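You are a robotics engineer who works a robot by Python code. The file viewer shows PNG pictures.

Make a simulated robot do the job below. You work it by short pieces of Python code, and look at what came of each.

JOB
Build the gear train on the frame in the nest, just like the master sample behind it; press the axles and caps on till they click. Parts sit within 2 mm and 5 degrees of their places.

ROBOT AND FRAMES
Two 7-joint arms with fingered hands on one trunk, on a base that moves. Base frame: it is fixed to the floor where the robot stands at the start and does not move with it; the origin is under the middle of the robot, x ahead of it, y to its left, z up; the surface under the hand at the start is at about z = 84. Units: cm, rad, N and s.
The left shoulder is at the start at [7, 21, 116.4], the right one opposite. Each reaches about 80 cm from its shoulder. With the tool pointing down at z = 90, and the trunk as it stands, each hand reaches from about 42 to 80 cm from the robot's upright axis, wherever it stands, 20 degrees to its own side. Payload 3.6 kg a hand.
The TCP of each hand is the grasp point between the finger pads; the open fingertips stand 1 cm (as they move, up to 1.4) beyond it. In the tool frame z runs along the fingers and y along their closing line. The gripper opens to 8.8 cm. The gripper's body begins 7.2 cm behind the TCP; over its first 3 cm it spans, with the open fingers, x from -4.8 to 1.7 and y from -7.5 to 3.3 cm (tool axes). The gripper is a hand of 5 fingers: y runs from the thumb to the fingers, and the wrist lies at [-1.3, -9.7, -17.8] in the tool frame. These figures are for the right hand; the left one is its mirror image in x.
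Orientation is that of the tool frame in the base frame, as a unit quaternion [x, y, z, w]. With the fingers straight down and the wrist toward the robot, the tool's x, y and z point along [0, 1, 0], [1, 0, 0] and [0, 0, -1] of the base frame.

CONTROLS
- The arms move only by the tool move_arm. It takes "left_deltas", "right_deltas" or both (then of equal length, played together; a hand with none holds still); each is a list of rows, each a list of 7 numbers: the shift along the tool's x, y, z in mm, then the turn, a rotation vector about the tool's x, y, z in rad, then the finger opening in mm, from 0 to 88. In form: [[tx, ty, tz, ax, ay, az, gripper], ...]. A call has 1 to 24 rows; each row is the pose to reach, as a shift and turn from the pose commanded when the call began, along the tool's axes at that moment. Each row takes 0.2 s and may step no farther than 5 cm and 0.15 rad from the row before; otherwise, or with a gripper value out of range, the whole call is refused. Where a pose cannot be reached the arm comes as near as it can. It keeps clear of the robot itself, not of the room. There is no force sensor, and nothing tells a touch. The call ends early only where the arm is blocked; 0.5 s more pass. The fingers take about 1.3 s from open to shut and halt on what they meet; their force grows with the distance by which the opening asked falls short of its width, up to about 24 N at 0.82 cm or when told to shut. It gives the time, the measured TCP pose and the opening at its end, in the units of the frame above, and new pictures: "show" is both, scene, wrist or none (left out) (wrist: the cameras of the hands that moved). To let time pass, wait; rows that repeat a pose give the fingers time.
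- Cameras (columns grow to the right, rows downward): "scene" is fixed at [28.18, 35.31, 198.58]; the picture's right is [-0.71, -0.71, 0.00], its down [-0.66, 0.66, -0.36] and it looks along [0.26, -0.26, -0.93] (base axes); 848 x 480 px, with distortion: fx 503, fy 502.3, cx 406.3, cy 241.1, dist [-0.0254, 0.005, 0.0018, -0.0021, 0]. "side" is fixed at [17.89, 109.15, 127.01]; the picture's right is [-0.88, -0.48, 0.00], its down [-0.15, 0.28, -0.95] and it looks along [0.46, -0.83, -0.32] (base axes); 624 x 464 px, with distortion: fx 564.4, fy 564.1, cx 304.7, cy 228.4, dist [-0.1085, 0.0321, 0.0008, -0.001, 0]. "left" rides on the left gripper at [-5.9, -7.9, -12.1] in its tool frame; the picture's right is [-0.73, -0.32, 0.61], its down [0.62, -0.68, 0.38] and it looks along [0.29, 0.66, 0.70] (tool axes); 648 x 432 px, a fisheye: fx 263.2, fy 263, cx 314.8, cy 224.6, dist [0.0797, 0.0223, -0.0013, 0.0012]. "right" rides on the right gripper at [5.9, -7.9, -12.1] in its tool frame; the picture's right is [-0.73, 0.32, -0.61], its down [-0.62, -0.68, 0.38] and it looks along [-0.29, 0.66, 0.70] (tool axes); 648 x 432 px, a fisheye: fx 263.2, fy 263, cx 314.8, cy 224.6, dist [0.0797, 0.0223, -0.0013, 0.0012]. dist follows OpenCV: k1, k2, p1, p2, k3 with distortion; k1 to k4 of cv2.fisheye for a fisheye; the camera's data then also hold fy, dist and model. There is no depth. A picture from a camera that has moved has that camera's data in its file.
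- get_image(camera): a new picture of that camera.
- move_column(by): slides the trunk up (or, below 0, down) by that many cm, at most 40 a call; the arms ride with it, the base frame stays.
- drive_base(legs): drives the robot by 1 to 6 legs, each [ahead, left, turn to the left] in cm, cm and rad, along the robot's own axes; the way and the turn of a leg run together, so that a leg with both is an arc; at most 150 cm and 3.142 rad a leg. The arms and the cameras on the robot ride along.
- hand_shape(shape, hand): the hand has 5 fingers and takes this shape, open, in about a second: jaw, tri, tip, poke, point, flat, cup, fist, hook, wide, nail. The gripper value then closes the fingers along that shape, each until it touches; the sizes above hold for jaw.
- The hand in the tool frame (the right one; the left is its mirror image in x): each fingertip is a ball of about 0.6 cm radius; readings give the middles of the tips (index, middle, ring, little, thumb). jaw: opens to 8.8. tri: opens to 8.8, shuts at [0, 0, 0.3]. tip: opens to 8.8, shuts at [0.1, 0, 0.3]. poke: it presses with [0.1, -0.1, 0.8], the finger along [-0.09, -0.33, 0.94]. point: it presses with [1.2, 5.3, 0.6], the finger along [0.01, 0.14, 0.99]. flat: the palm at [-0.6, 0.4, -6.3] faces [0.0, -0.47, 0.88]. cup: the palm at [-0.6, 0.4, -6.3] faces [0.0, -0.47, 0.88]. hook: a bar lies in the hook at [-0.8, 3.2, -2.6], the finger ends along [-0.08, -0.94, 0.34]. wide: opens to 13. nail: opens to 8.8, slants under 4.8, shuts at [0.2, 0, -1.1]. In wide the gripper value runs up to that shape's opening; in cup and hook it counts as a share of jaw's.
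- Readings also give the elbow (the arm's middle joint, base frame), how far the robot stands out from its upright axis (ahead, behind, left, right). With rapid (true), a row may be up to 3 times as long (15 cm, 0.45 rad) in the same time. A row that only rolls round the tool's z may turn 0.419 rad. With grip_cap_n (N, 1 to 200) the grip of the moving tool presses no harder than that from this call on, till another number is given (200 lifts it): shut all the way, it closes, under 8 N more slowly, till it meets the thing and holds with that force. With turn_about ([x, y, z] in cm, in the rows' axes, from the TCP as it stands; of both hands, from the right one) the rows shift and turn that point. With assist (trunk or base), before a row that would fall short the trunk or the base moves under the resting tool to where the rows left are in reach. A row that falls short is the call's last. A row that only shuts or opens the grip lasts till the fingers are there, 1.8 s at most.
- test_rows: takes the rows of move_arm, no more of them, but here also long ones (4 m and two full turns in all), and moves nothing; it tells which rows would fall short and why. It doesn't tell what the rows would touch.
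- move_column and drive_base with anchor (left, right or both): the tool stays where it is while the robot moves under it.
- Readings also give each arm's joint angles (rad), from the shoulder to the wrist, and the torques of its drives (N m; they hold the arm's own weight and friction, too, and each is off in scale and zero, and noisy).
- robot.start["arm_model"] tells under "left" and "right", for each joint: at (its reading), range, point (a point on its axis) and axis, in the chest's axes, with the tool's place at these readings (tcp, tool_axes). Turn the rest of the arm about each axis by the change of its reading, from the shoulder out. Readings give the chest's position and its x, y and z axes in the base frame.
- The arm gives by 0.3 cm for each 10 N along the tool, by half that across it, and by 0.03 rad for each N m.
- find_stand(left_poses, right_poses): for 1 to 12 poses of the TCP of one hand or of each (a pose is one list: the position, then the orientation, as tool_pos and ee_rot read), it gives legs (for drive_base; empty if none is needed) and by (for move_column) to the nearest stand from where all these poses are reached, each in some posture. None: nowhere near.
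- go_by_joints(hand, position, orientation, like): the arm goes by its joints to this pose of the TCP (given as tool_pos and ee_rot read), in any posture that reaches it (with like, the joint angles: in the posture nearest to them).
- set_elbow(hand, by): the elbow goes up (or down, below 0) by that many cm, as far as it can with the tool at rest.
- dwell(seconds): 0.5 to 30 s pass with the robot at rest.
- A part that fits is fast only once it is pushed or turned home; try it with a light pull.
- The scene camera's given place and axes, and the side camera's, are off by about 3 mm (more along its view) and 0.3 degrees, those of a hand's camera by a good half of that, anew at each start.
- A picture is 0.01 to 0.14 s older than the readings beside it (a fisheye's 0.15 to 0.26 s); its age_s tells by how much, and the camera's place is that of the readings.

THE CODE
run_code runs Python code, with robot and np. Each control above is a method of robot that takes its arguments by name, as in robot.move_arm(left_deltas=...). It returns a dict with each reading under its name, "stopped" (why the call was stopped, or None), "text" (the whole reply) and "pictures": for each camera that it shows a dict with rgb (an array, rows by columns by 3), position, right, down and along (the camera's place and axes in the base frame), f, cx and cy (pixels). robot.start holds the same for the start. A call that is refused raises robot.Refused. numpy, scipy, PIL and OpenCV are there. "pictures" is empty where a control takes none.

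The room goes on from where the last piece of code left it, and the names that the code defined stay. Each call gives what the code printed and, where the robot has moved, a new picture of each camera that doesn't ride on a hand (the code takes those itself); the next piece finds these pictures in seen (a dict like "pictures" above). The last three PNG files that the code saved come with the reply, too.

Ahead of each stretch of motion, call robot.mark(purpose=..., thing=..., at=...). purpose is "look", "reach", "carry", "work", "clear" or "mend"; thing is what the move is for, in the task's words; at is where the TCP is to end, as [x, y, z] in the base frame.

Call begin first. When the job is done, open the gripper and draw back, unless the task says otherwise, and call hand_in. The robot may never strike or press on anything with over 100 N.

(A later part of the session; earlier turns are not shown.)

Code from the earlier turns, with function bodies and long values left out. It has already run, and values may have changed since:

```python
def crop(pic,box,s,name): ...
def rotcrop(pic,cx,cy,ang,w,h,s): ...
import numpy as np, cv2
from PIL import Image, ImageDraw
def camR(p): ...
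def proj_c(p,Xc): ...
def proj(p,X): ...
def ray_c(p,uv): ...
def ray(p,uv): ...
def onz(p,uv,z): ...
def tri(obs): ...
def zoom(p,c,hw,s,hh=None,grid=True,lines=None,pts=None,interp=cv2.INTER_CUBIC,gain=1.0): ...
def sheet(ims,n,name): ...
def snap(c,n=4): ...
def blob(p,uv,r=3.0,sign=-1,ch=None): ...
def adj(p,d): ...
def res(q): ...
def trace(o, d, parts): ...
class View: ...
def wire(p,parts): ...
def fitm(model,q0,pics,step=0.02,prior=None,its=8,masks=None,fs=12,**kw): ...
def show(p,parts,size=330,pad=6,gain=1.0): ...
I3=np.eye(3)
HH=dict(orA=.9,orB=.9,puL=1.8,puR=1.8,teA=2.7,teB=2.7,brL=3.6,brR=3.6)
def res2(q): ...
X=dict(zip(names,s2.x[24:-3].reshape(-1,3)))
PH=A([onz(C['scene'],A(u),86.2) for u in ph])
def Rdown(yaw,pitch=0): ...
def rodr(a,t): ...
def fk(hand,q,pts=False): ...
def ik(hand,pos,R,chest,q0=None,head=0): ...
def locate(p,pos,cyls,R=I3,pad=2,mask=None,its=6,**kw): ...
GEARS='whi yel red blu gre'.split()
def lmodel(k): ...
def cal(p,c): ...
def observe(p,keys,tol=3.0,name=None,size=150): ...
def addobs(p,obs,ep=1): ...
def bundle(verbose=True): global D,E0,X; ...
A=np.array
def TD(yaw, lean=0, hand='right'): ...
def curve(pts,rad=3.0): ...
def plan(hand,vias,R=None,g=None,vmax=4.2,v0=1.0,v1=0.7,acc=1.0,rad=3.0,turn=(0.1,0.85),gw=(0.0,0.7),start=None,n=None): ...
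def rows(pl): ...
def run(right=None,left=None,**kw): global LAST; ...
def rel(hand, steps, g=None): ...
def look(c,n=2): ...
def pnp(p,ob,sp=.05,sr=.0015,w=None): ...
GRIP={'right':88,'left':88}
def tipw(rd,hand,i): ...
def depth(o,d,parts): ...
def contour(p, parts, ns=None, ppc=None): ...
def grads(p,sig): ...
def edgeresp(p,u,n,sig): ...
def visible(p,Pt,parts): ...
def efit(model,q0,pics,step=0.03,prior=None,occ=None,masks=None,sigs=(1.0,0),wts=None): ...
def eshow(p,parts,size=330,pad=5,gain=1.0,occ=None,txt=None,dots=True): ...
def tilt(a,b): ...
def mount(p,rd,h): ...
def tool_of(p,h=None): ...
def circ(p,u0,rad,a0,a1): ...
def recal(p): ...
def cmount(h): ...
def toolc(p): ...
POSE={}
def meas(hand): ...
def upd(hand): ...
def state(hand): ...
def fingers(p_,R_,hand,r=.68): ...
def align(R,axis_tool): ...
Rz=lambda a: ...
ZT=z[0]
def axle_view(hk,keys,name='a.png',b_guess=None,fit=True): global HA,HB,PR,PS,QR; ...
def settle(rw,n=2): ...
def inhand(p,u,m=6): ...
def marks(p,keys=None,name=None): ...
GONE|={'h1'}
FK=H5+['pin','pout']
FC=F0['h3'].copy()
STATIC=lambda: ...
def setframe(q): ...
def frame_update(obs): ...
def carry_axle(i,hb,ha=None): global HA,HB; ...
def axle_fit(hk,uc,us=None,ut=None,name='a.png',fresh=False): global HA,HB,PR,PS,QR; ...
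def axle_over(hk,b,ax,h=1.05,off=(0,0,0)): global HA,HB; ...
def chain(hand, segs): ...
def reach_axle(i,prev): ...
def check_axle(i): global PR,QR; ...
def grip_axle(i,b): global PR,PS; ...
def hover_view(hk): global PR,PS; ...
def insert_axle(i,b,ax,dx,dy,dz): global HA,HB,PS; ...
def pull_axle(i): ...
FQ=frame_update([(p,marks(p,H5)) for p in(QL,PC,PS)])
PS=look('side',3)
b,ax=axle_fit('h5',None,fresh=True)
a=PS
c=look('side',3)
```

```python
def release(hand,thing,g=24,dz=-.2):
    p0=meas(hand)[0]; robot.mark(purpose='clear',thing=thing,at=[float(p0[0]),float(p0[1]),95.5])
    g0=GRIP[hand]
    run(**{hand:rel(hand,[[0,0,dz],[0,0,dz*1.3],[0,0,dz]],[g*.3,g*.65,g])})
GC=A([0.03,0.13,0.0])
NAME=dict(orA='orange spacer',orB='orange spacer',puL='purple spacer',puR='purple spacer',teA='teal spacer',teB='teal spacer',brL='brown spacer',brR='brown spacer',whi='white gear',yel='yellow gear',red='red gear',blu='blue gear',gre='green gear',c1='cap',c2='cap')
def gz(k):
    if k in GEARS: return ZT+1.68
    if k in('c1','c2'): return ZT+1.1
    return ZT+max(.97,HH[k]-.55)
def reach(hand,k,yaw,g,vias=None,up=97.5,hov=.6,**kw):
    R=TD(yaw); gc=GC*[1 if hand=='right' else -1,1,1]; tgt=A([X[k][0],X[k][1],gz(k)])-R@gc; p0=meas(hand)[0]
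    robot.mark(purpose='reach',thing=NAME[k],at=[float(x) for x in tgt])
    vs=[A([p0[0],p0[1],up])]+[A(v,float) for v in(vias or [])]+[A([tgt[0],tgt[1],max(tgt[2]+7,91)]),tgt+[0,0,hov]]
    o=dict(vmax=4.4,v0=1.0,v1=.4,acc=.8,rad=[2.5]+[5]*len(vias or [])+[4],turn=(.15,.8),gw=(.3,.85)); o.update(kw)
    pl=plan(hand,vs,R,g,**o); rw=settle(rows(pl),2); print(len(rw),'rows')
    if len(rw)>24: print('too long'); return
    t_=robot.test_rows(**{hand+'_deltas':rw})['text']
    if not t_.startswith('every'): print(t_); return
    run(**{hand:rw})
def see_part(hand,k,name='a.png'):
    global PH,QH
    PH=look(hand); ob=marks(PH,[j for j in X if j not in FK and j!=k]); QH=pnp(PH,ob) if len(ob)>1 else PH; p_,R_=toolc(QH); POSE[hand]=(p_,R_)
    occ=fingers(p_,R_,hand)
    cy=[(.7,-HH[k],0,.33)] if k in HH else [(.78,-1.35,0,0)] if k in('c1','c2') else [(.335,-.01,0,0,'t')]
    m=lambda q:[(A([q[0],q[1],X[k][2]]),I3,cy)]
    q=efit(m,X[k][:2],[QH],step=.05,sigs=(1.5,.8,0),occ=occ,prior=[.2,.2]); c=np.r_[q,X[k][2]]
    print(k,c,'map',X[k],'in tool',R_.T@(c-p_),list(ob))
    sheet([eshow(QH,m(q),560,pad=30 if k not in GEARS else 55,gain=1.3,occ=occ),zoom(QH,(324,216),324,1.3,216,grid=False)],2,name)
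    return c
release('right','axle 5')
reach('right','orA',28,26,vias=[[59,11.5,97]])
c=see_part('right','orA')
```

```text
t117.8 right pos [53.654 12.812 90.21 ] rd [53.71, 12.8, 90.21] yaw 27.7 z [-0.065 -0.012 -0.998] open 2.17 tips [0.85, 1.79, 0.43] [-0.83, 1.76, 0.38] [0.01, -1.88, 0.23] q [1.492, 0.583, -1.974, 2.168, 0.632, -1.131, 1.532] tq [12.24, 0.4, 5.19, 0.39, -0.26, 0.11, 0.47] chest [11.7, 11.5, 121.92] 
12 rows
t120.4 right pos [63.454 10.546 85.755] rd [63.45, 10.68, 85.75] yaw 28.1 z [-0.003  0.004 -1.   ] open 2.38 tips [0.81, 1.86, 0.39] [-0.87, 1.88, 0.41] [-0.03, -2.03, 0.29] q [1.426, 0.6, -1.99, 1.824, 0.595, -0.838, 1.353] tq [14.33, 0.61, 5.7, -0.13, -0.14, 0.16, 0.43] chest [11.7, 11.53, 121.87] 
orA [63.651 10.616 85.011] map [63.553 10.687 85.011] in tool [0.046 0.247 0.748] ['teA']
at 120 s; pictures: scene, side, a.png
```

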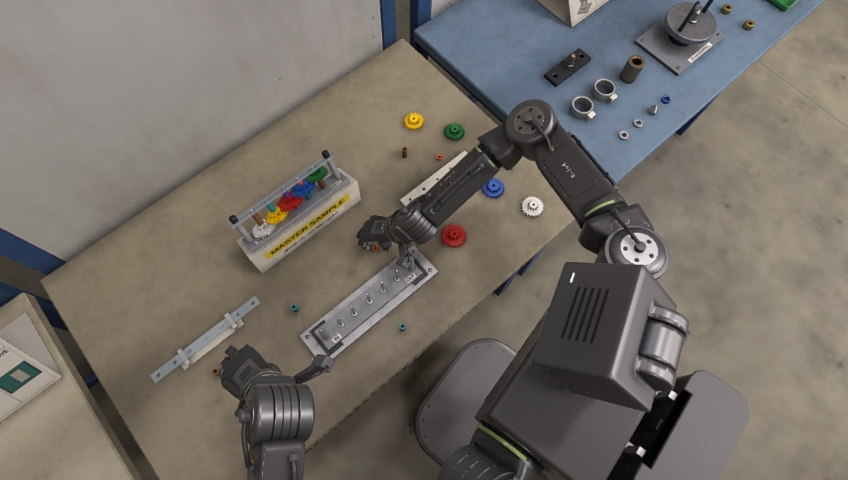

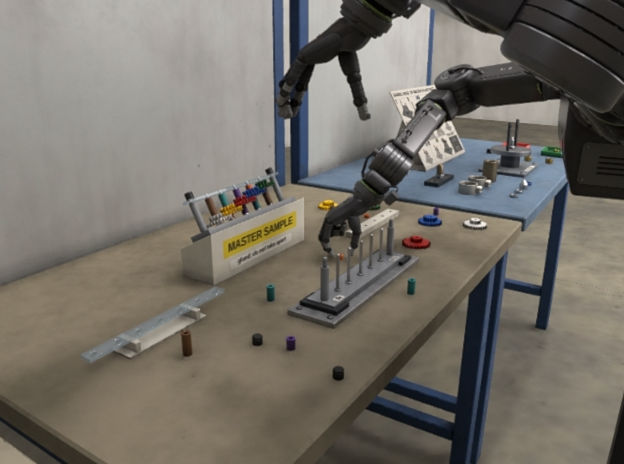

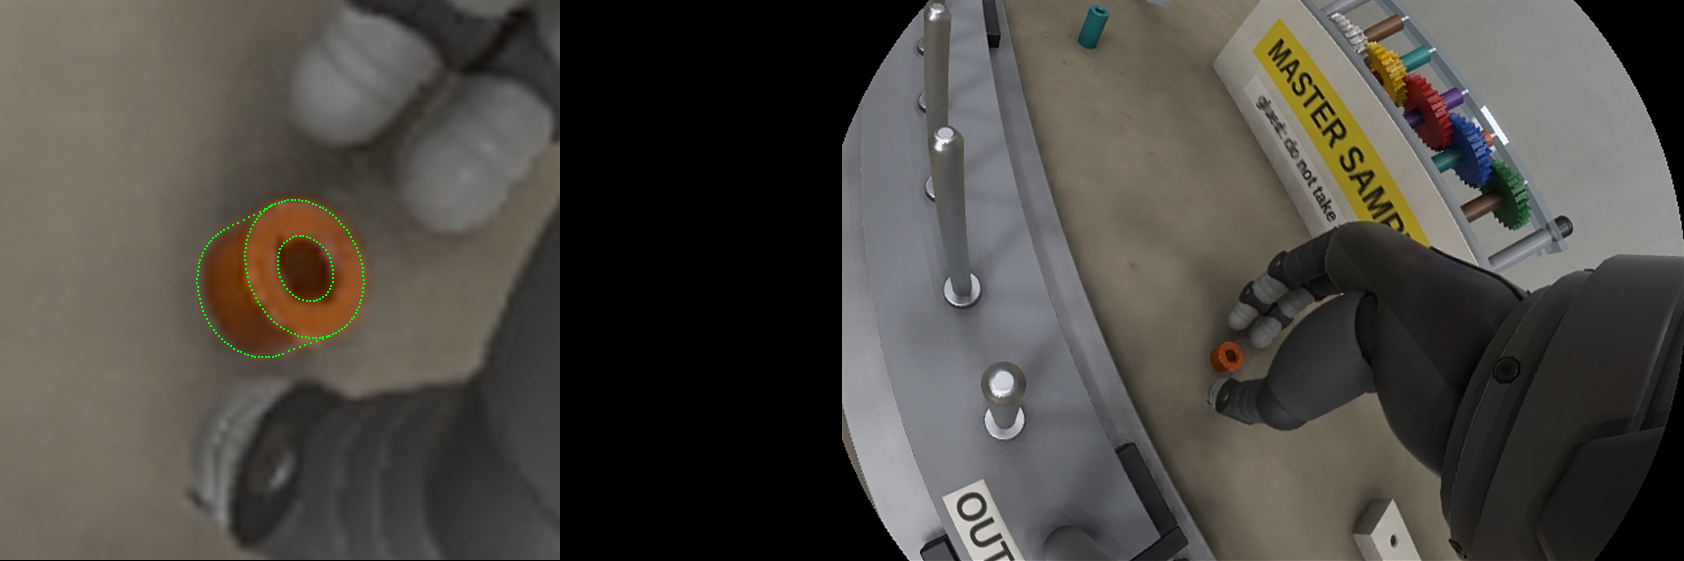

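```python
def grip(hand,k,c,cap=5,w=None,lift=.8,dz=0):
    p_,R_=meas(hand); gc=GC*[1 if hand=='right' else -1,1,1]
    tgt=A([c[0],c[1],gz(k)+dz])-R_@gc; d=tgt-p_; w=w or 19
    g0=GRIP[hand]
    rw=rel(hand,[d*[.8,.8,.5],d,d,d],[(g0+w)/2,w,0,0])
    run(**{hand:rw},grip_cap_n=cap)
    HELD[hand]=(k,meas(hand)[1].T@(A(c)-meas(hand)[0])); GONE.add(k)
    print('held at',HELD[hand])
HELD={}
def hand_view(hand,name='a.png',side=True):
    global PH,PS
    k,ct=HELD[hand][:2]; PH=look(hand); PS=look('side',2); p_,R_=toolc(PH); occ=fingers(p_,R_,hand)
    mm=[(p_+R_@ct,I3,pmodel(k))]
    sheet([eshow(PH,mm,560,pad=22,gain=1.3,occ=occ),eshow(PS,mm,560,pad=12,gain=1.4,occ=occ)],2,name)
GR=dict(whi=(2.7,1.2),yel=(2.6,1.4),red=(3.0,1.2),blu=(2.8,1.5),gre=(2.7,1.2))
def pmodel(k):
    if k in HH: return [(.7,-HH[k],0,.32)]
    if k in('c1','c2'): return [(.78,-1.35,0,0)]
    return [(GR[k][1]-.25,-1.05,0,.32,'ti'),(GR[k][0]-.25,-1.8,-1.05,0,'t')]
grip('right','orA',c)
hand_view('right')
```

```text
t122.7 right pos [63.638 10.621 85.021] rd [63.63, 10.69, 85.02] yaw 28.0 z [-0.002  0.006 -1.   ] open 0.55 tips [0.78, 0.8, 0.36] [-0.73, 0.82, 0.35] [-0.06, -0.99, 0.16] q [1.41, 0.592, -1.988, 1.803, 0.586, -0.829, 1.353] tq [13.66, 0.79, 5.53, -0.05, -0.19, 0.19, 0.46] chest [11.7, 11.54, 121.87] 
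held at ('orA', array([-0.011,  0.009,  0.01 ]))
at 123 s; pictures: scene, side, a.png
```

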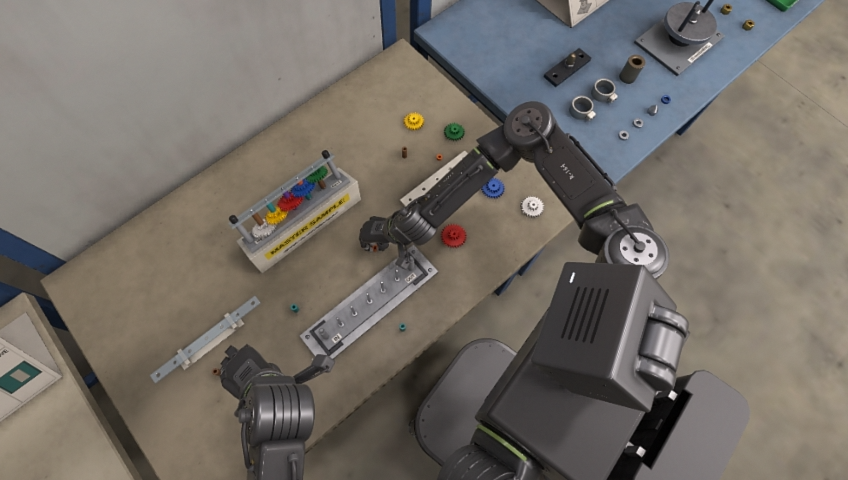

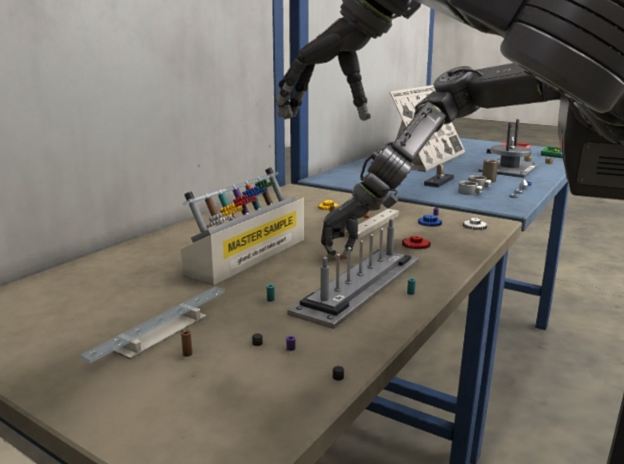

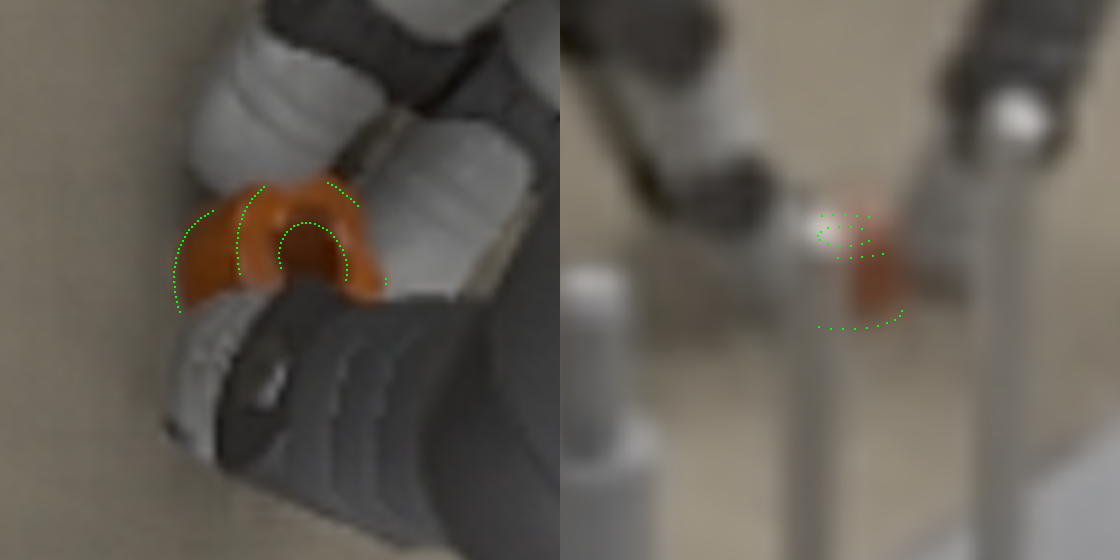

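```python
robot.mark(purpose='carry',thing='orange spacer (onto axle 2)',at=[54.9,25.3,89.5])
run(right=rel('right',[[0,0,.3],[0,0,.9],[0,0,1.5],[0,0,1.8],[0,0,1.8],[0,0,1.8]],0),grip_cap_n=3)
hand_view('right')
```

```text
t124.2 right pos [63.589 10.611 86.986] rd [63.58, 10.63, 87.03] yaw 28.2 z [-0.     0.006 -1.   ] open 0.65 tips [0.78, 0.8, 0.36] [-0.73, 0.82, 0.35] [-0.03, -1.07, 0.2] q [1.449, 0.609, -1.976, 1.843, 0.628, -0.853, 1.332] tq [13.62, 0.99, 5.56, -0.03, -0.17, 0.2, 0.43] chest [11.7, 11.53, 121.87]
at 124 s; pictures: scene, side, a.png
```

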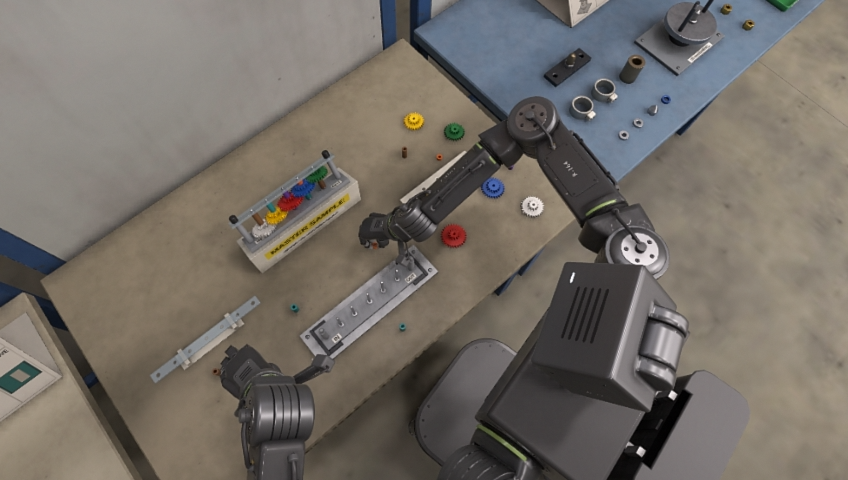

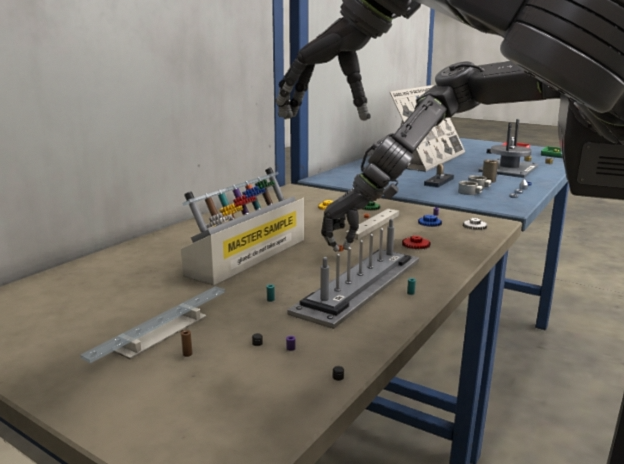

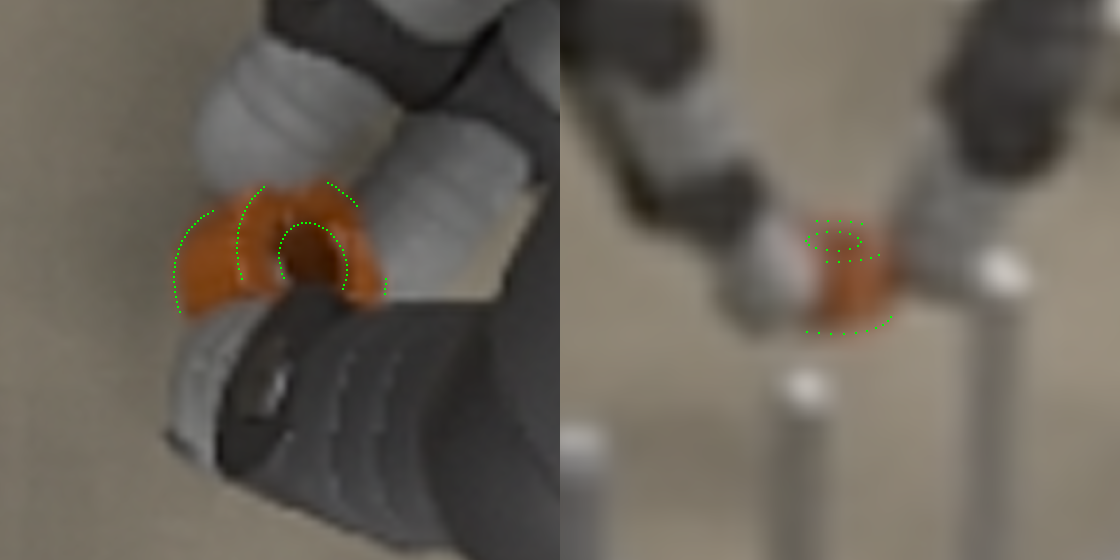

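```python
lib8=r'''
AL=6.65
COV={i:0.0 for i in range(1,6)}   # height up to which an axle is covered
EXTRA=[]
def fparts(d=(0,0,0),th=0,collar=True):
    out=[]; d=A(d,float); T=lambda P:P+d+np.cross([0,0,th],P-FC)
    for i in range(1,6):
        cy=[(.3,max(.25,COV[i]+.1),AL-.35,0,'s')] if COV[i]<AL-.7 else []
        if COV[i]==0 and collar: cy=[(.58,0,.2,0,'tb')]+cy
        if cy: out.append((T(X[f'h{i}']),I3,cy))
    for k in('pin','pout'): out.append((T(X[k]),I3,[(.7,-5.89,0,0,'ts'),(.42,0,1.15,0,'s')]))
    return out
def placed():
    out=[]
    for k,(i,z) in PLACED.items():
        P=X[f'h{i}']+[0,0,z]
        out.append((P,I3,[(.7,0,HH[k],0)] if k in HH else [(GR[k][0]+.2,0,.8,0),(GR[k][1]+.2,.8,1.8,0)]))
    return out
PLACED={}
def handmask(p):
    if p['cam'] not in('left','right'): return None
    return lambda U:A([not inhand(p,u,3) for u in U])
def frame_fit(pics,occ=None,masks=None):
    q0=FQ.copy(); q=efit(lambda q:fparts((q[0],q[1],0),q[2]),[0,0,0],pics,step=[.04,.04,.003],prior=[.12,.12,.006],occ=(occ or [])+placed(),masks=masks or [handmask(p) for p in pics],sigs=(.8,0))
    return q
def cam_on_frame(p,occ):
    # shift the camera so that the frame's rods fit; returns the corrected picture
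    q=efit(lambda q:fparts(q),[0,0,0],[p],step=.04,prior=[.15,.15,.05],occ=occ+placed(),masks=[handmask(p)],sigs=(1.2,.6,0))
    o=dict(p); o['position']=p['position']-q; print(' cam on frame',-q); return o
'''
open('lib8.py','w').write(lib8); exec(lib8)
PL=look('left',3); QL=pnp(PL,marks(PL,'teA teB brL puL c1 c2'.split())); PS=look('side',3); PC=look('scene',2)
q=frame_fit([QL,PS]); print('frame change',q,FQ)
for i in(1,2,3,5):
    print(i,efit(lambda z:[(X[f'h{i}']+[q[0],q[1],z[0]],I3,[('s',.3,6.35)])],[0],[PS],step=.05,sigs=(0,)))
tops=[(X[f'h{i}']+[q[0],q[1],0],I3,[(.16,0,AL,0,'t')]) for i in range(1,6)]
sheet([eshow(p,fparts((q[0],q[1],0),q[2])+tops,800,pad=3,gain=1.2) for p in(QL,PS)],2,'a.png')
```

```text
pnp left [-0.008  0.018 -0.054  0.052 -0.051 -0.032] rms 0.07 5
frame change [ 0.058 -0.058  0.001] [ 0.07   0.064 -0.002]
1 [0.067]
2 [0.118]
3 [0.096]
5 [0.127]
at 124 s; pictures: a.png
```

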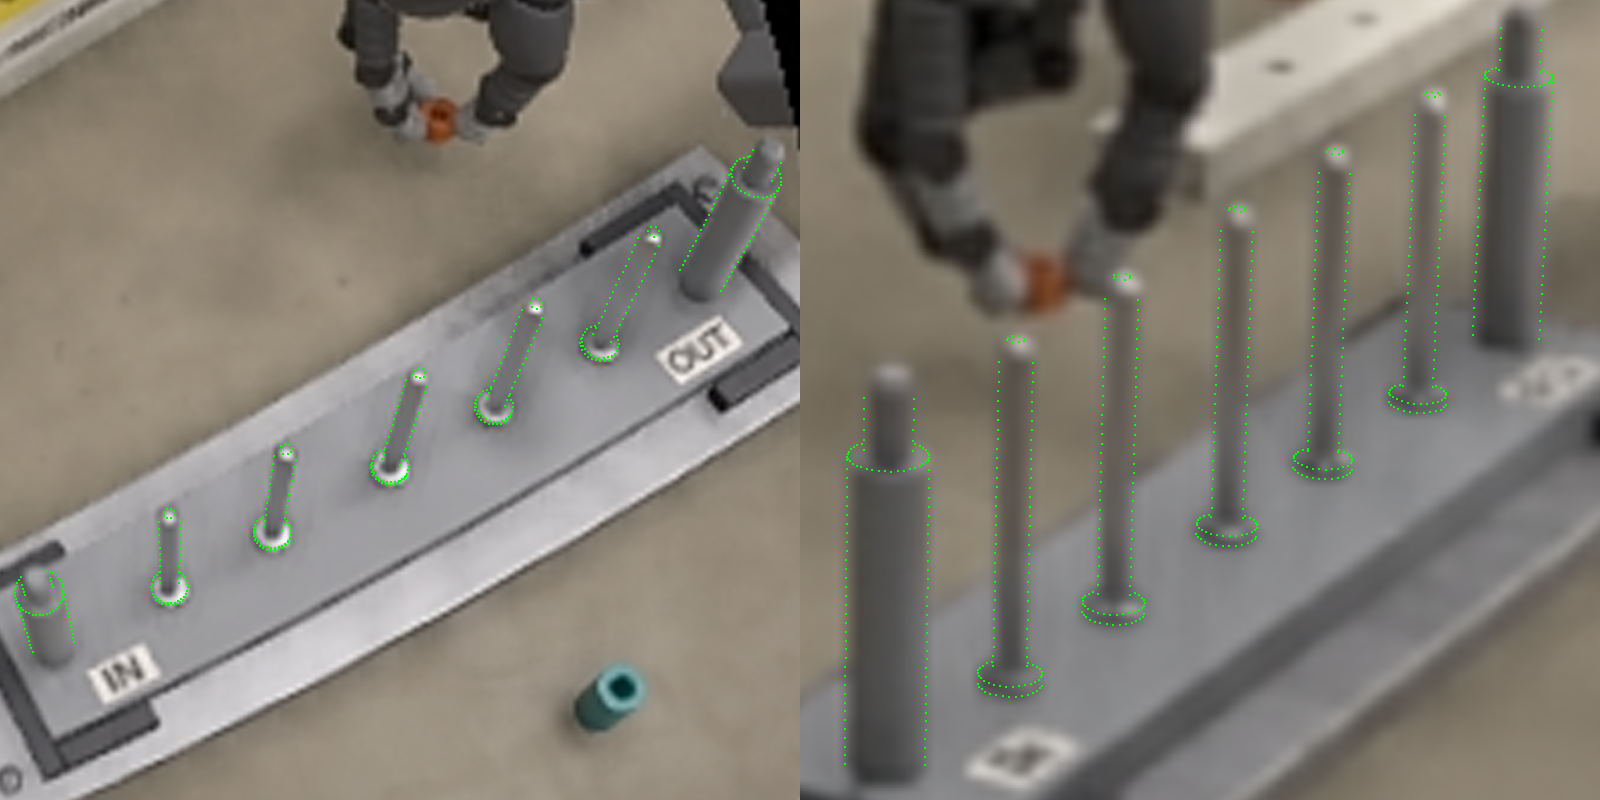

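```python
import inspect
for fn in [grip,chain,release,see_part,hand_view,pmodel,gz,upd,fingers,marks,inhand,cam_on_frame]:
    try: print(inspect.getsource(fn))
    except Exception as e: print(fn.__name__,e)
ims=[look(c,2)['rgb'] for c in ('scene','side','left','right')]
sheet(ims,2,'a.png')
```

```text
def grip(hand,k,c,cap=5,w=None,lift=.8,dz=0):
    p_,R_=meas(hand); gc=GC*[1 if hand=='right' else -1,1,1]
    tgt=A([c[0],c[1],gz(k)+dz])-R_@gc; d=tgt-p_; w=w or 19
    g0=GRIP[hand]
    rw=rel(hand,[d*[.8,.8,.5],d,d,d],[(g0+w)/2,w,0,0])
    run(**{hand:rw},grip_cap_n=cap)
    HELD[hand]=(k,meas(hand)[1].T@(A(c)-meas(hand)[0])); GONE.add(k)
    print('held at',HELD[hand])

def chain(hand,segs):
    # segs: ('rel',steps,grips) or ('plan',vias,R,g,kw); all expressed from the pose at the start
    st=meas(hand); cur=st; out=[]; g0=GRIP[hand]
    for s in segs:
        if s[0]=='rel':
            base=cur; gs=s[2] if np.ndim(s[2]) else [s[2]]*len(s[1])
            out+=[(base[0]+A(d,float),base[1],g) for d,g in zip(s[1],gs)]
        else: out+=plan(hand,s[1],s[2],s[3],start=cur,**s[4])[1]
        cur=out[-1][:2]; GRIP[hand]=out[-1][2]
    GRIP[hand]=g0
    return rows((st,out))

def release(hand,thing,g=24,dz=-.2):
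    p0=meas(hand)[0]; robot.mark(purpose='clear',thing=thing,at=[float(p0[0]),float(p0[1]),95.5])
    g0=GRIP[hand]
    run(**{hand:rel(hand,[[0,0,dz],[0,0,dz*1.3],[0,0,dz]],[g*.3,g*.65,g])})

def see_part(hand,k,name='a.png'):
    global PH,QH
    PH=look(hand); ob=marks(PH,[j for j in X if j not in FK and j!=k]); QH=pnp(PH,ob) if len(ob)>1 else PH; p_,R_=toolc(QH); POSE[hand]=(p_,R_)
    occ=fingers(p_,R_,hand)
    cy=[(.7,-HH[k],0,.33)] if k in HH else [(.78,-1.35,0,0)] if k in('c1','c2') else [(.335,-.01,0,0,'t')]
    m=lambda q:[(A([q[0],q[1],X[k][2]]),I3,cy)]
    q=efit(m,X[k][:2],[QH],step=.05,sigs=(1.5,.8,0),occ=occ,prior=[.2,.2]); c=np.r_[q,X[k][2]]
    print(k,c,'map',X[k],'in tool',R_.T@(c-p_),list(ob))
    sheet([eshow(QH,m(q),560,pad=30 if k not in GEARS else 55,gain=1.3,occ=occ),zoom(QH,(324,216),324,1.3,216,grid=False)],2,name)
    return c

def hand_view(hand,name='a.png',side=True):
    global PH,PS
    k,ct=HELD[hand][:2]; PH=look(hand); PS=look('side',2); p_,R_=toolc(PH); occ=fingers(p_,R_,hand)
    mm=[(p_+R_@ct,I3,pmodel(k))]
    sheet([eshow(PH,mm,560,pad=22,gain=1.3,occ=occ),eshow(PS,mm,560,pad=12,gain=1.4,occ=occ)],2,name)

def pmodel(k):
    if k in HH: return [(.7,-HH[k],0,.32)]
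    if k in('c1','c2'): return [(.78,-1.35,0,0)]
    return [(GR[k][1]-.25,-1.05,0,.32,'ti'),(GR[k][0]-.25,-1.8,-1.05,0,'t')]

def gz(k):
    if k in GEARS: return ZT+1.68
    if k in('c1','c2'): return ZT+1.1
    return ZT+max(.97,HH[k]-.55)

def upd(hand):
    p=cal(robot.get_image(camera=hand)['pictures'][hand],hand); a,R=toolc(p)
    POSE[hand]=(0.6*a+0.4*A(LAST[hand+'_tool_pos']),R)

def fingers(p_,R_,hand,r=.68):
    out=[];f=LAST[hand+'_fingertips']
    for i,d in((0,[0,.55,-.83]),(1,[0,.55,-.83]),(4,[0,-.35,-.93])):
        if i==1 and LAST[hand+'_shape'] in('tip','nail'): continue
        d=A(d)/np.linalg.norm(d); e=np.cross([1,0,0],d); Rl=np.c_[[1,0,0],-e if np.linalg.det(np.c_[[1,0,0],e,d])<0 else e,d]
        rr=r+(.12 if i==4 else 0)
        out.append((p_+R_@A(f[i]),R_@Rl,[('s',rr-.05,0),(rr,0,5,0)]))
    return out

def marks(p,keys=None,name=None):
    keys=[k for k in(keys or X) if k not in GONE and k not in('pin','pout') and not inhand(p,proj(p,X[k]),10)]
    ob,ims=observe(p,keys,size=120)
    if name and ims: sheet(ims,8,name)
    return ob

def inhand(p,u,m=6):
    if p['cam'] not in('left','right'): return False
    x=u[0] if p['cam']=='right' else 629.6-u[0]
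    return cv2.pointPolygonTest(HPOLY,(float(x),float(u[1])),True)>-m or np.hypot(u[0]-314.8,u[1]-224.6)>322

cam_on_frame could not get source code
at 124 s; pictures: a.png
```

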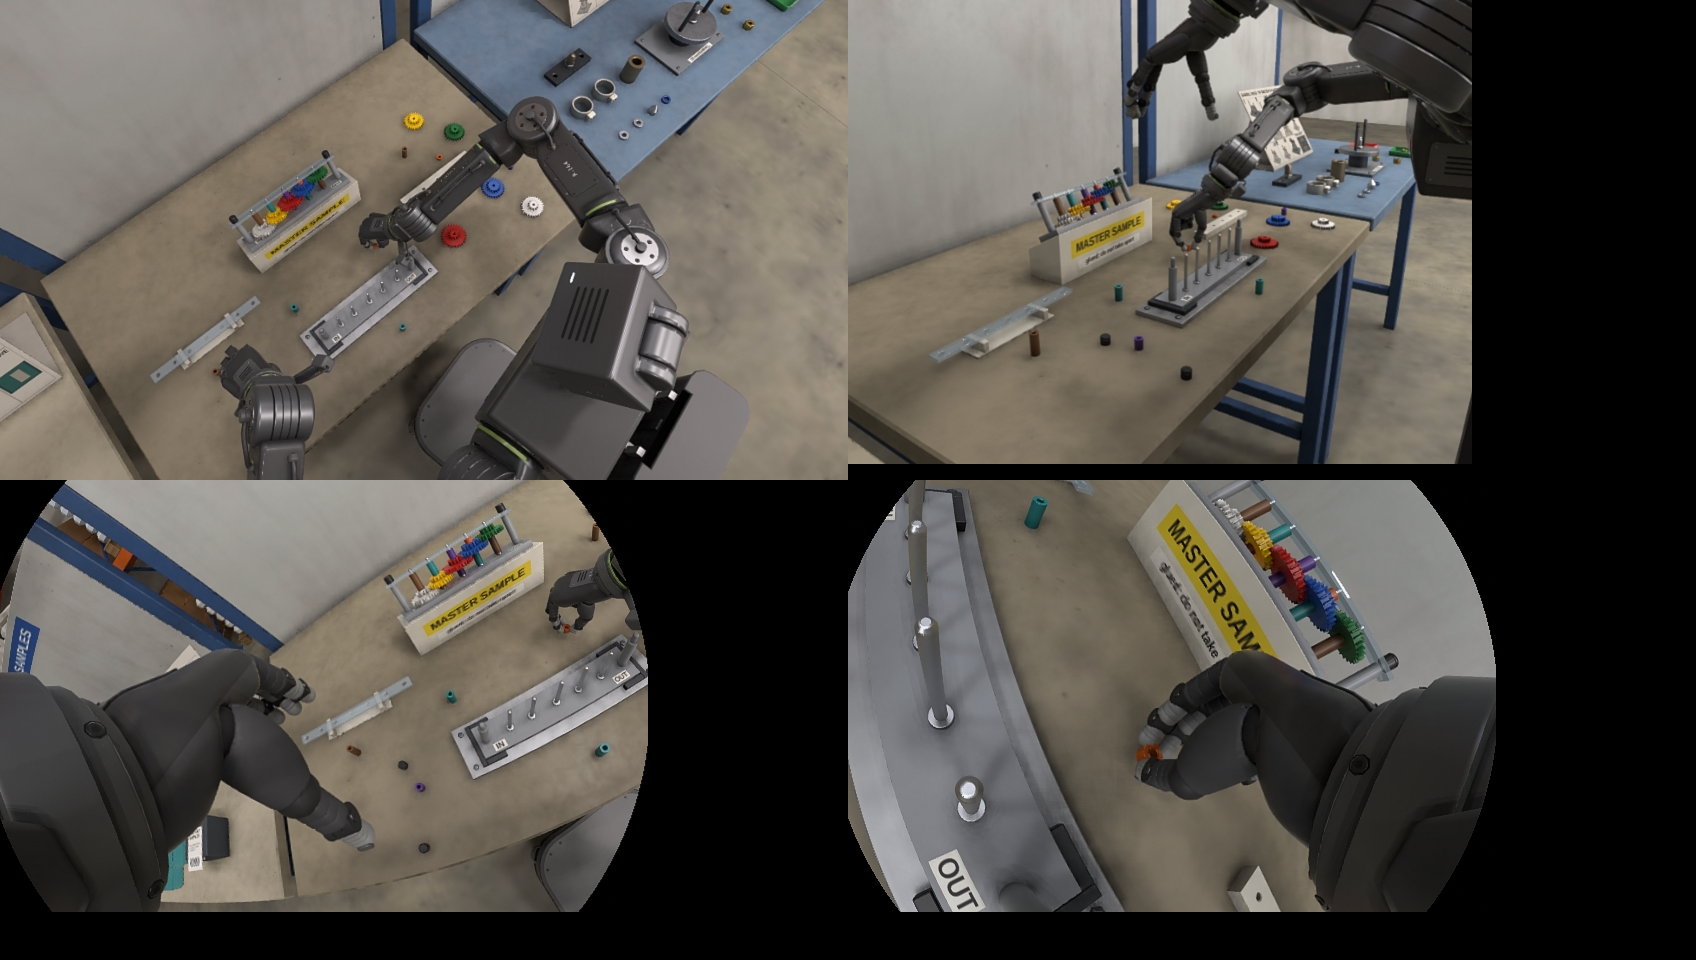

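```python
hand_view('right')
PH4=look('right',4)
Image.fromarray(zoom(PH4,(460,110),120,5,115,grid=False,gain=1.3)).save('b.png')
ob=marks(PH4,[j for j in X if j not in FK]); print(list(ob))
PL=look('left',3); obl=marks(PL,[j for j in X if j not in FK]); QL=pnp(PL,obl)
PS=look('side',3); PC=look('scene',3)
p_,R_=meas('right'); occ=fingers(p_,R_,'right')
for nm,pics in (('side',[PS]),('scene',[PC]),('left',[QL]),('right',[PH4]),('all',[PS,PC,QL,PH4])):
    print(nm,frame_fit(pics,occ))
```

```text
['teA']
 pnp left [-0.007  0.019 -0.053  0.055 -0.051 -0.027] rms 0.07 5
side [-0.072  0.297  0.004]
scene [ 0.021 -0.016  0.004]
left [ 0.055 -0.066 -0.   ]
right [0.036 0.025 0.002]
all [0.035 0.02  0.002]
at 124 s; pictures: a.png, b.png
```

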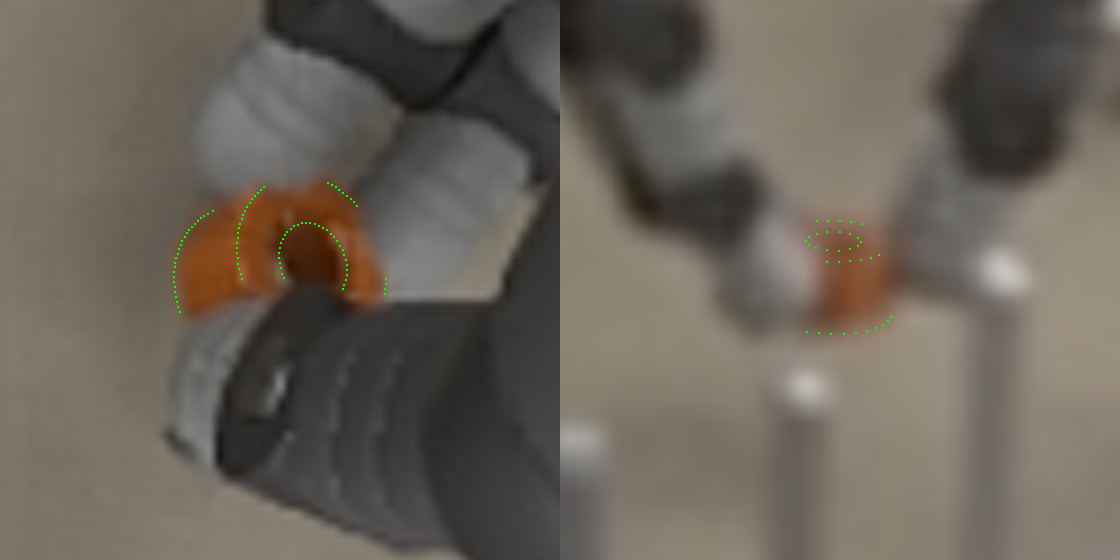

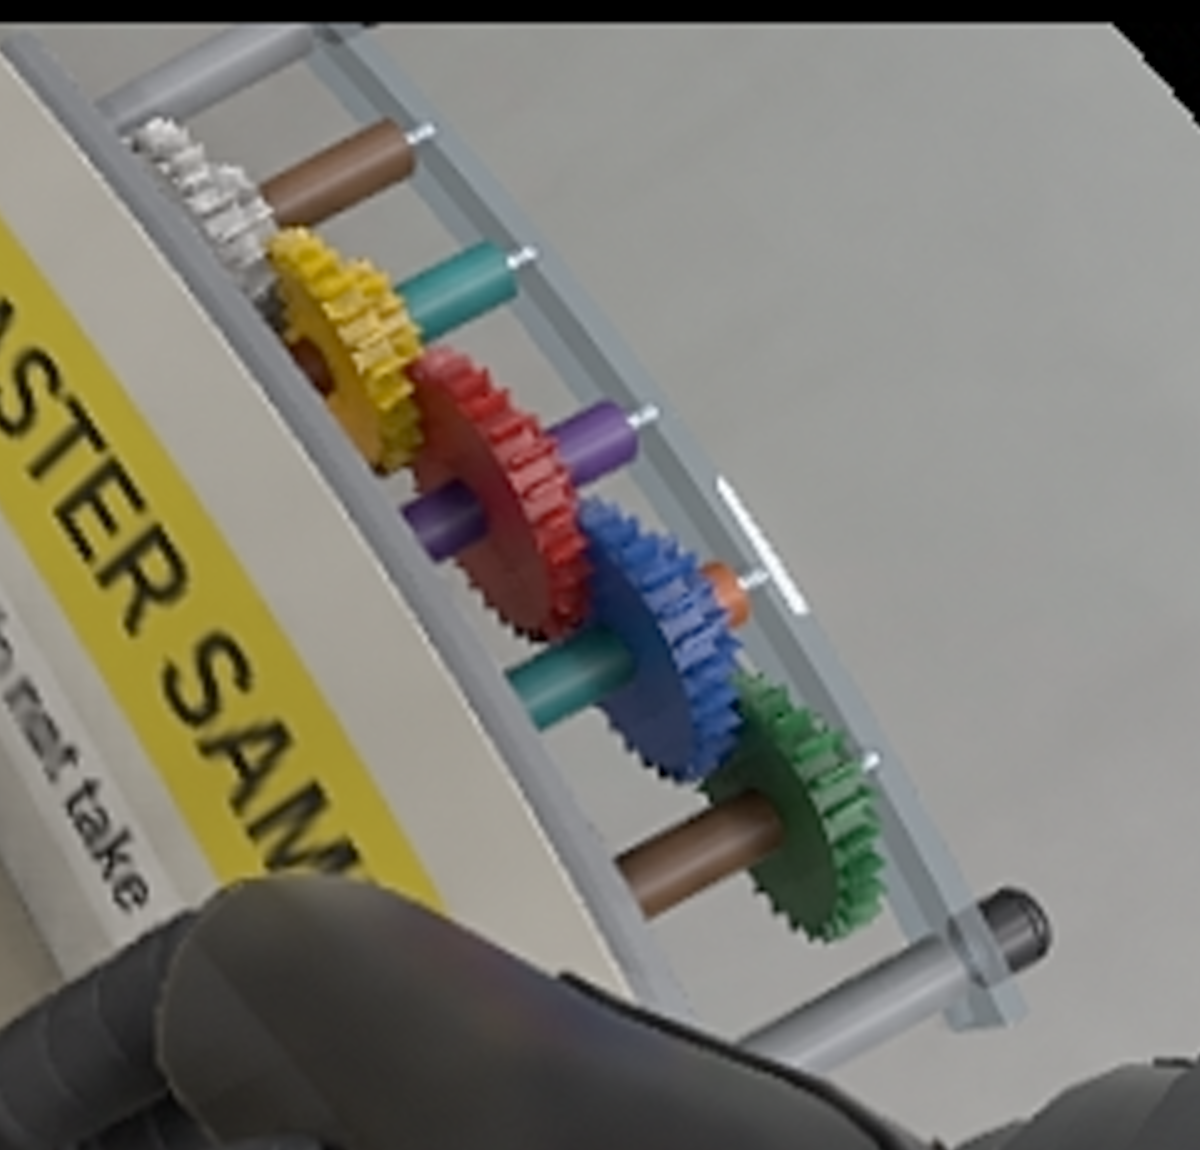

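```python
FQ=FQ+A([.04,-.03,.001]); setframe(FQ)
ZF=X['h2'][2]; AL=6.72; print(ZF,[X[f'h{i}'] for i in range(1,6)])
def hgt(k): return HH[k] if k in HH else 1.8 if k in GEARS else 1.35
def carry(hand,k,P,yaw,what,vias=None,gap=.4,up=None,ax=None,**kw):
    # P: top of the rod that the part goes on
    ct=HELD[hand][1]; R=TD(yaw)
    if ax is not None: R=align(R,ax)
    top=A(P)+[0,0,gap+hgt(k)]; tgt=top-R@ct; p0=meas(hand)[0]
    up=up or max(tgt[2]+1.8,94.0+1.6+hgt(k))
    robot.mark(purpose='carry',thing=what,at=[float(x) for x in tgt])
    vs=[A([p0[0],p0[1],up])]+[A(v,float) for v in(vias or [])]+[A([tgt[0],tgt[1],up]),tgt]
    o=dict(vmax=4.0,v0=.8,v1=.35,acc=.7,rad=[4]+[5]*len(vias or [])+[2.0],turn=(.15,.8)); o.update(kw)
    pl=plan(hand,vs,R,None,**o); rw=settle(rows(pl),2); print(len(rw),'rows')
    if len(rw)>24: print('too long'); return
    t_=robot.test_rows(**{hand+'_deltas':rw})['text']
    if not t_.startswith('every'): print(t_); return
    run(**{hand:rw})
def atop(i): return X[f'h{i}']+[0,0,AL]
HELD['right']=('orA',A([-0.01,0.05,0.0]))
carry('right','orA',atop(2),28,'orange spacer onto axle 2')
hand_view('right')
sheet([zoom(PH,(300,260),130,4,110,grid=False,gain=1.2)],1,'b.png')
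```

```text
86.31281208243419 [array([55.282, 29.036, 86.313]), array([54.964, 25.251, 86.313]), array([54.594, 20.857, 86.313]), array([54.258, 16.865, 86.313]), array([53.906, 12.676, 86.313])]
13 rows
t126.8 right pos [54.889 25.345 94.174] rd [54.79, 25.35, 94.21] yaw 28.0 z [-0.    -0.002 -1.   ] open 0.67 tips [0.78, 0.8, 0.36] [-0.73, 0.82, 0.35] [-0.03, -1.07, 0.2] q [1.555, 0.187, -1.874, 1.902, 0.775, -1.223, 1.585] tq [13.05, 0.57, 5.89, -0.22, -0.4, 0.13, 0.49] chest [11.59, 11.59, 121.87]
at 127 s; pictures: scene, side, a.png, b.png
```

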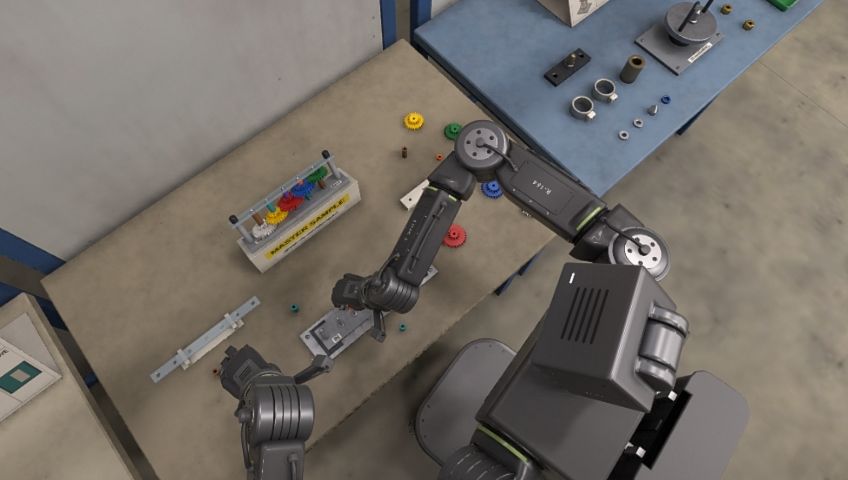

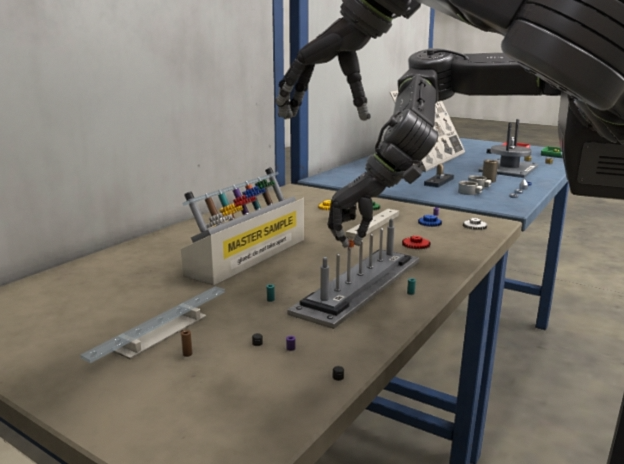

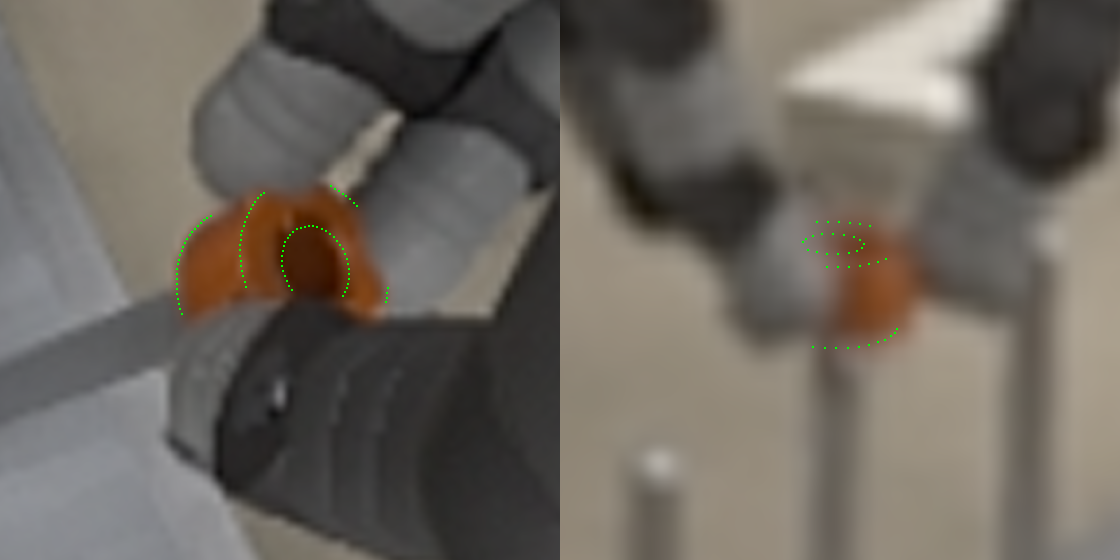

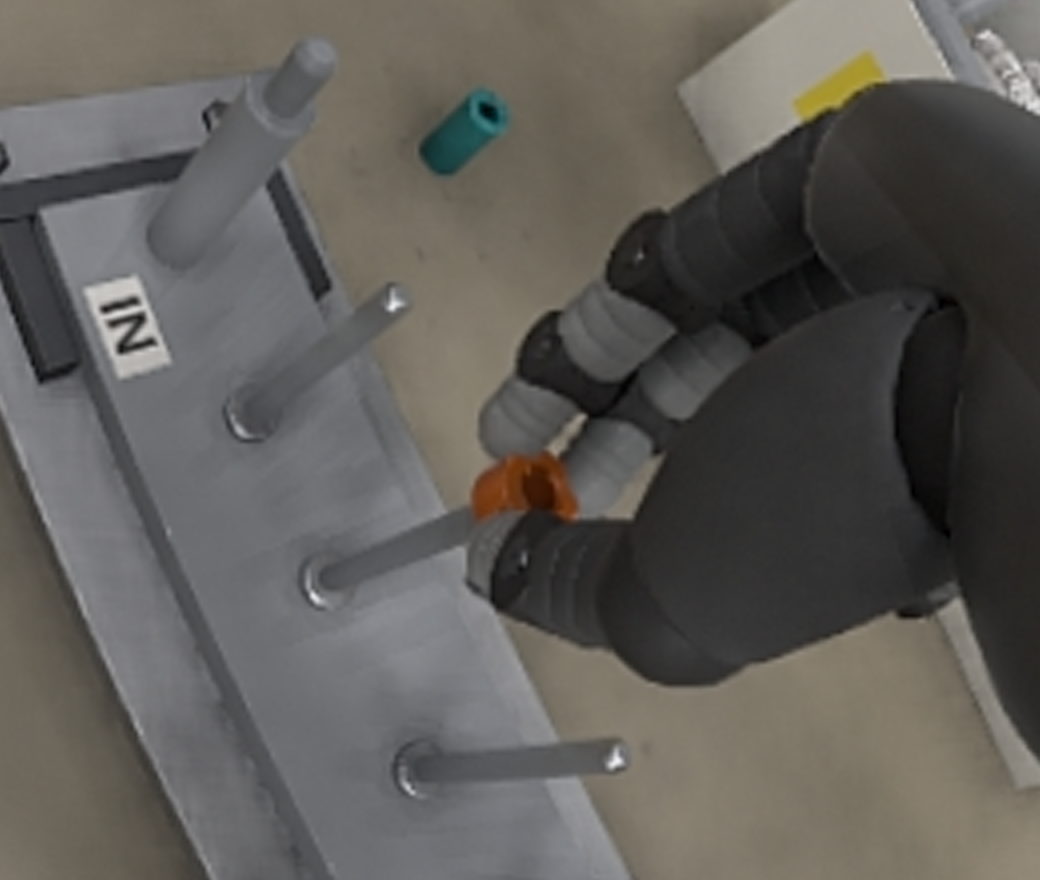

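```python
def hover_fit(hand,P,name='a.png',other=True,ftilt=True):
    global PH,PS,QH,QS,QO
    k,ct=HELD[hand][:2]; PH=look(hand,3); PS=look('side',3); p_,R_=toolc(PH); occ=fingers(p_,R_,hand)
    held=[(p_+R_@ct,I3,pmodel(k))]
    QH=cam_on_frame(PH,occ+held); p_,R_=toolc(QH); POSE[hand]=(p_,R_); occ=fingers(p_,R_,hand)
    c0=p_+R_@ct; h=hgt(k)
    m=lambda q:[(c0+q[:3],tilt(q[3],q[4]),pmodel(k))]
    out={}
    sets=[('hand',[QH]),('hand+side',[QH,PS])]
    ims=[]
    for nm,pics in sets:
        q=efit(m,np.zeros(5),pics,step=[.04,.04,.03,.02,.02],prior=[.2,.2,.04]+([.06,.06] if ftilt else [.002,.002]),occ=occ,sigs=(1.0,.5,0))
        b=c0+q[:3]+tilt(q[3],q[4])@A([0,0,-h]); out[nm]=(q,b)
        print(nm,'q',q,'bottom-rod top',b-P,'top in tool',R_.T@(c0+q[:3]-p_))
    q,b=out['hand+side']
    rod=[(A(P),I3,[(.3,-3,-.3,0,'s')])]
    ims=[eshow(QH,m(out['hand'][0])+rod,560,pad=10,gain=1.3,occ=occ),eshow(PS,m(q)+rod,560,pad=6,gain=1.4,occ=occ)]
    if other:
        oc='left' if hand=='right' else 'right'; QO=look(oc,3); ob=marks(QO,[j for j in X if j not in FK]); 
        if len(ob)>2: QO=pnp(QO,ob)
        ims.append(eshow(QO,m(q)+rod,560,pad=6,gain=1.4,occ=occ))
    sheet(ims,3,name)
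    return out
o=hover_fit('right',atop(2))
```

```text
cam on frame [-0.147 -0.111  0.04 ]
hand q [-0.003 -0.026 -0.015  0.019  0.045] bottom-rod top [-0.151 -0.014  0.243] top in tool [-0.031  0.035  0.016]
hand+side q [ 0.005 -0.026 -0.025  0.021  0.042] bottom-rod top [-0.141 -0.013  0.234] top in tool [-0.035  0.042  0.025]
 pnp left [-0.024 -0.003 -0.087  0.047 -0.056  0.021] rms 0.06 5
at 127 s; pictures: a.png
```

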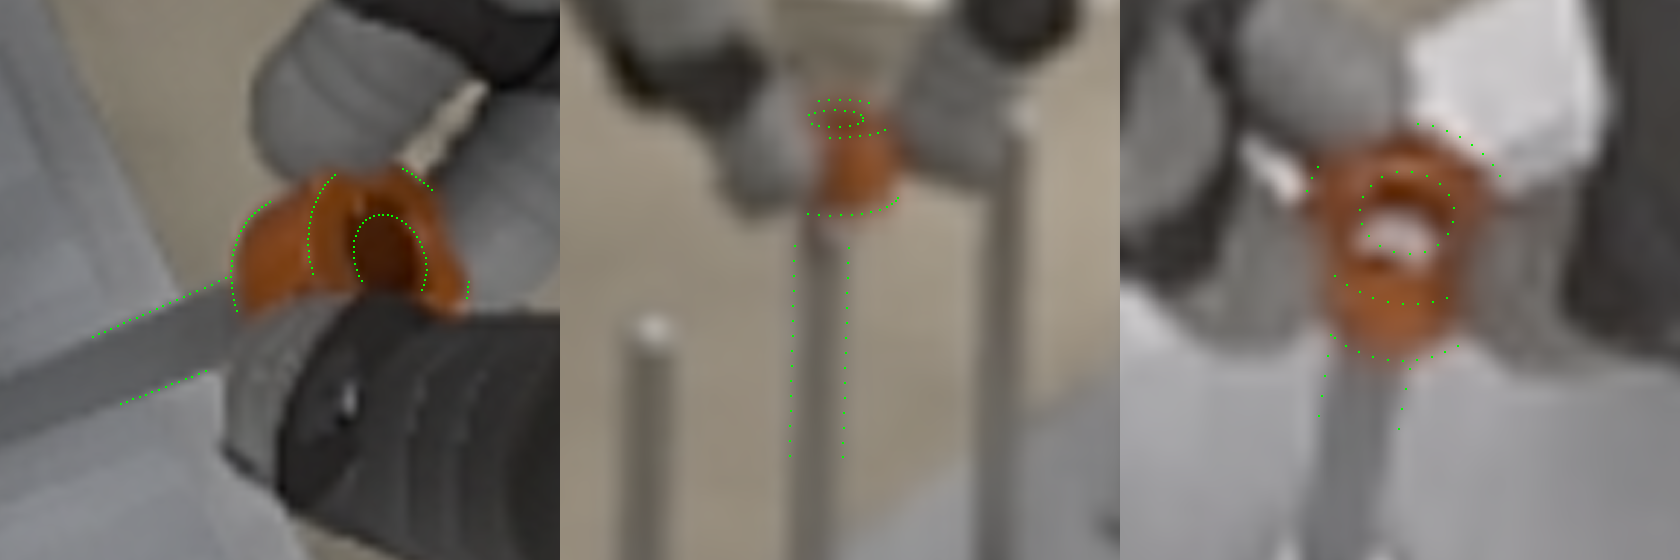

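```python
def thread(hand,off,zs=(0,-.12,-.3,-.55,-.85)):
    d=-A([off[0],off[1],0]); run(**{hand:settle(rel(hand,[d+[0,0,z] for z in zs]),1)})
thread('right',[-.145,-.013])
o=hover_fit('right',atop(2))
```

```text
t128.3 right pos [54.961 25.231 93.262] rd [54.94, 25.27, 93.28] yaw 28.1 z [-0.    -0.002 -1.   ] open 0.68 tips [0.78, 0.8, 0.36] [-0.73, 0.82, 0.35] [-0.03, -1.07, 0.2] q [1.538, 0.187, -1.885, 1.888, 0.754, -1.213, 1.583] tq [13.24, 1.08, 5.7, -0.17, -0.39, 0.0, 0.49] chest [11.58, 11.59, 121.87] 
 cam on frame [0.037 0.026 0.117]
hand q [-0.001 -0.031 -0.017  0.02   0.043] bottom-rod top [ 0.056 -0.018 -0.582] top in tool [-0.037  0.035  0.017]
hand+side q [ 0.    -0.031 -0.017  0.022  0.042] bottom-rod top [ 0.058 -0.016 -0.582] top in tool [-0.037  0.036  0.017]
 pnp left [-0.017  0.014 -0.071  0.023 -0.055 -0.046] rms 0.07 5
at 128 s; pictures: scene, side, a.png
```

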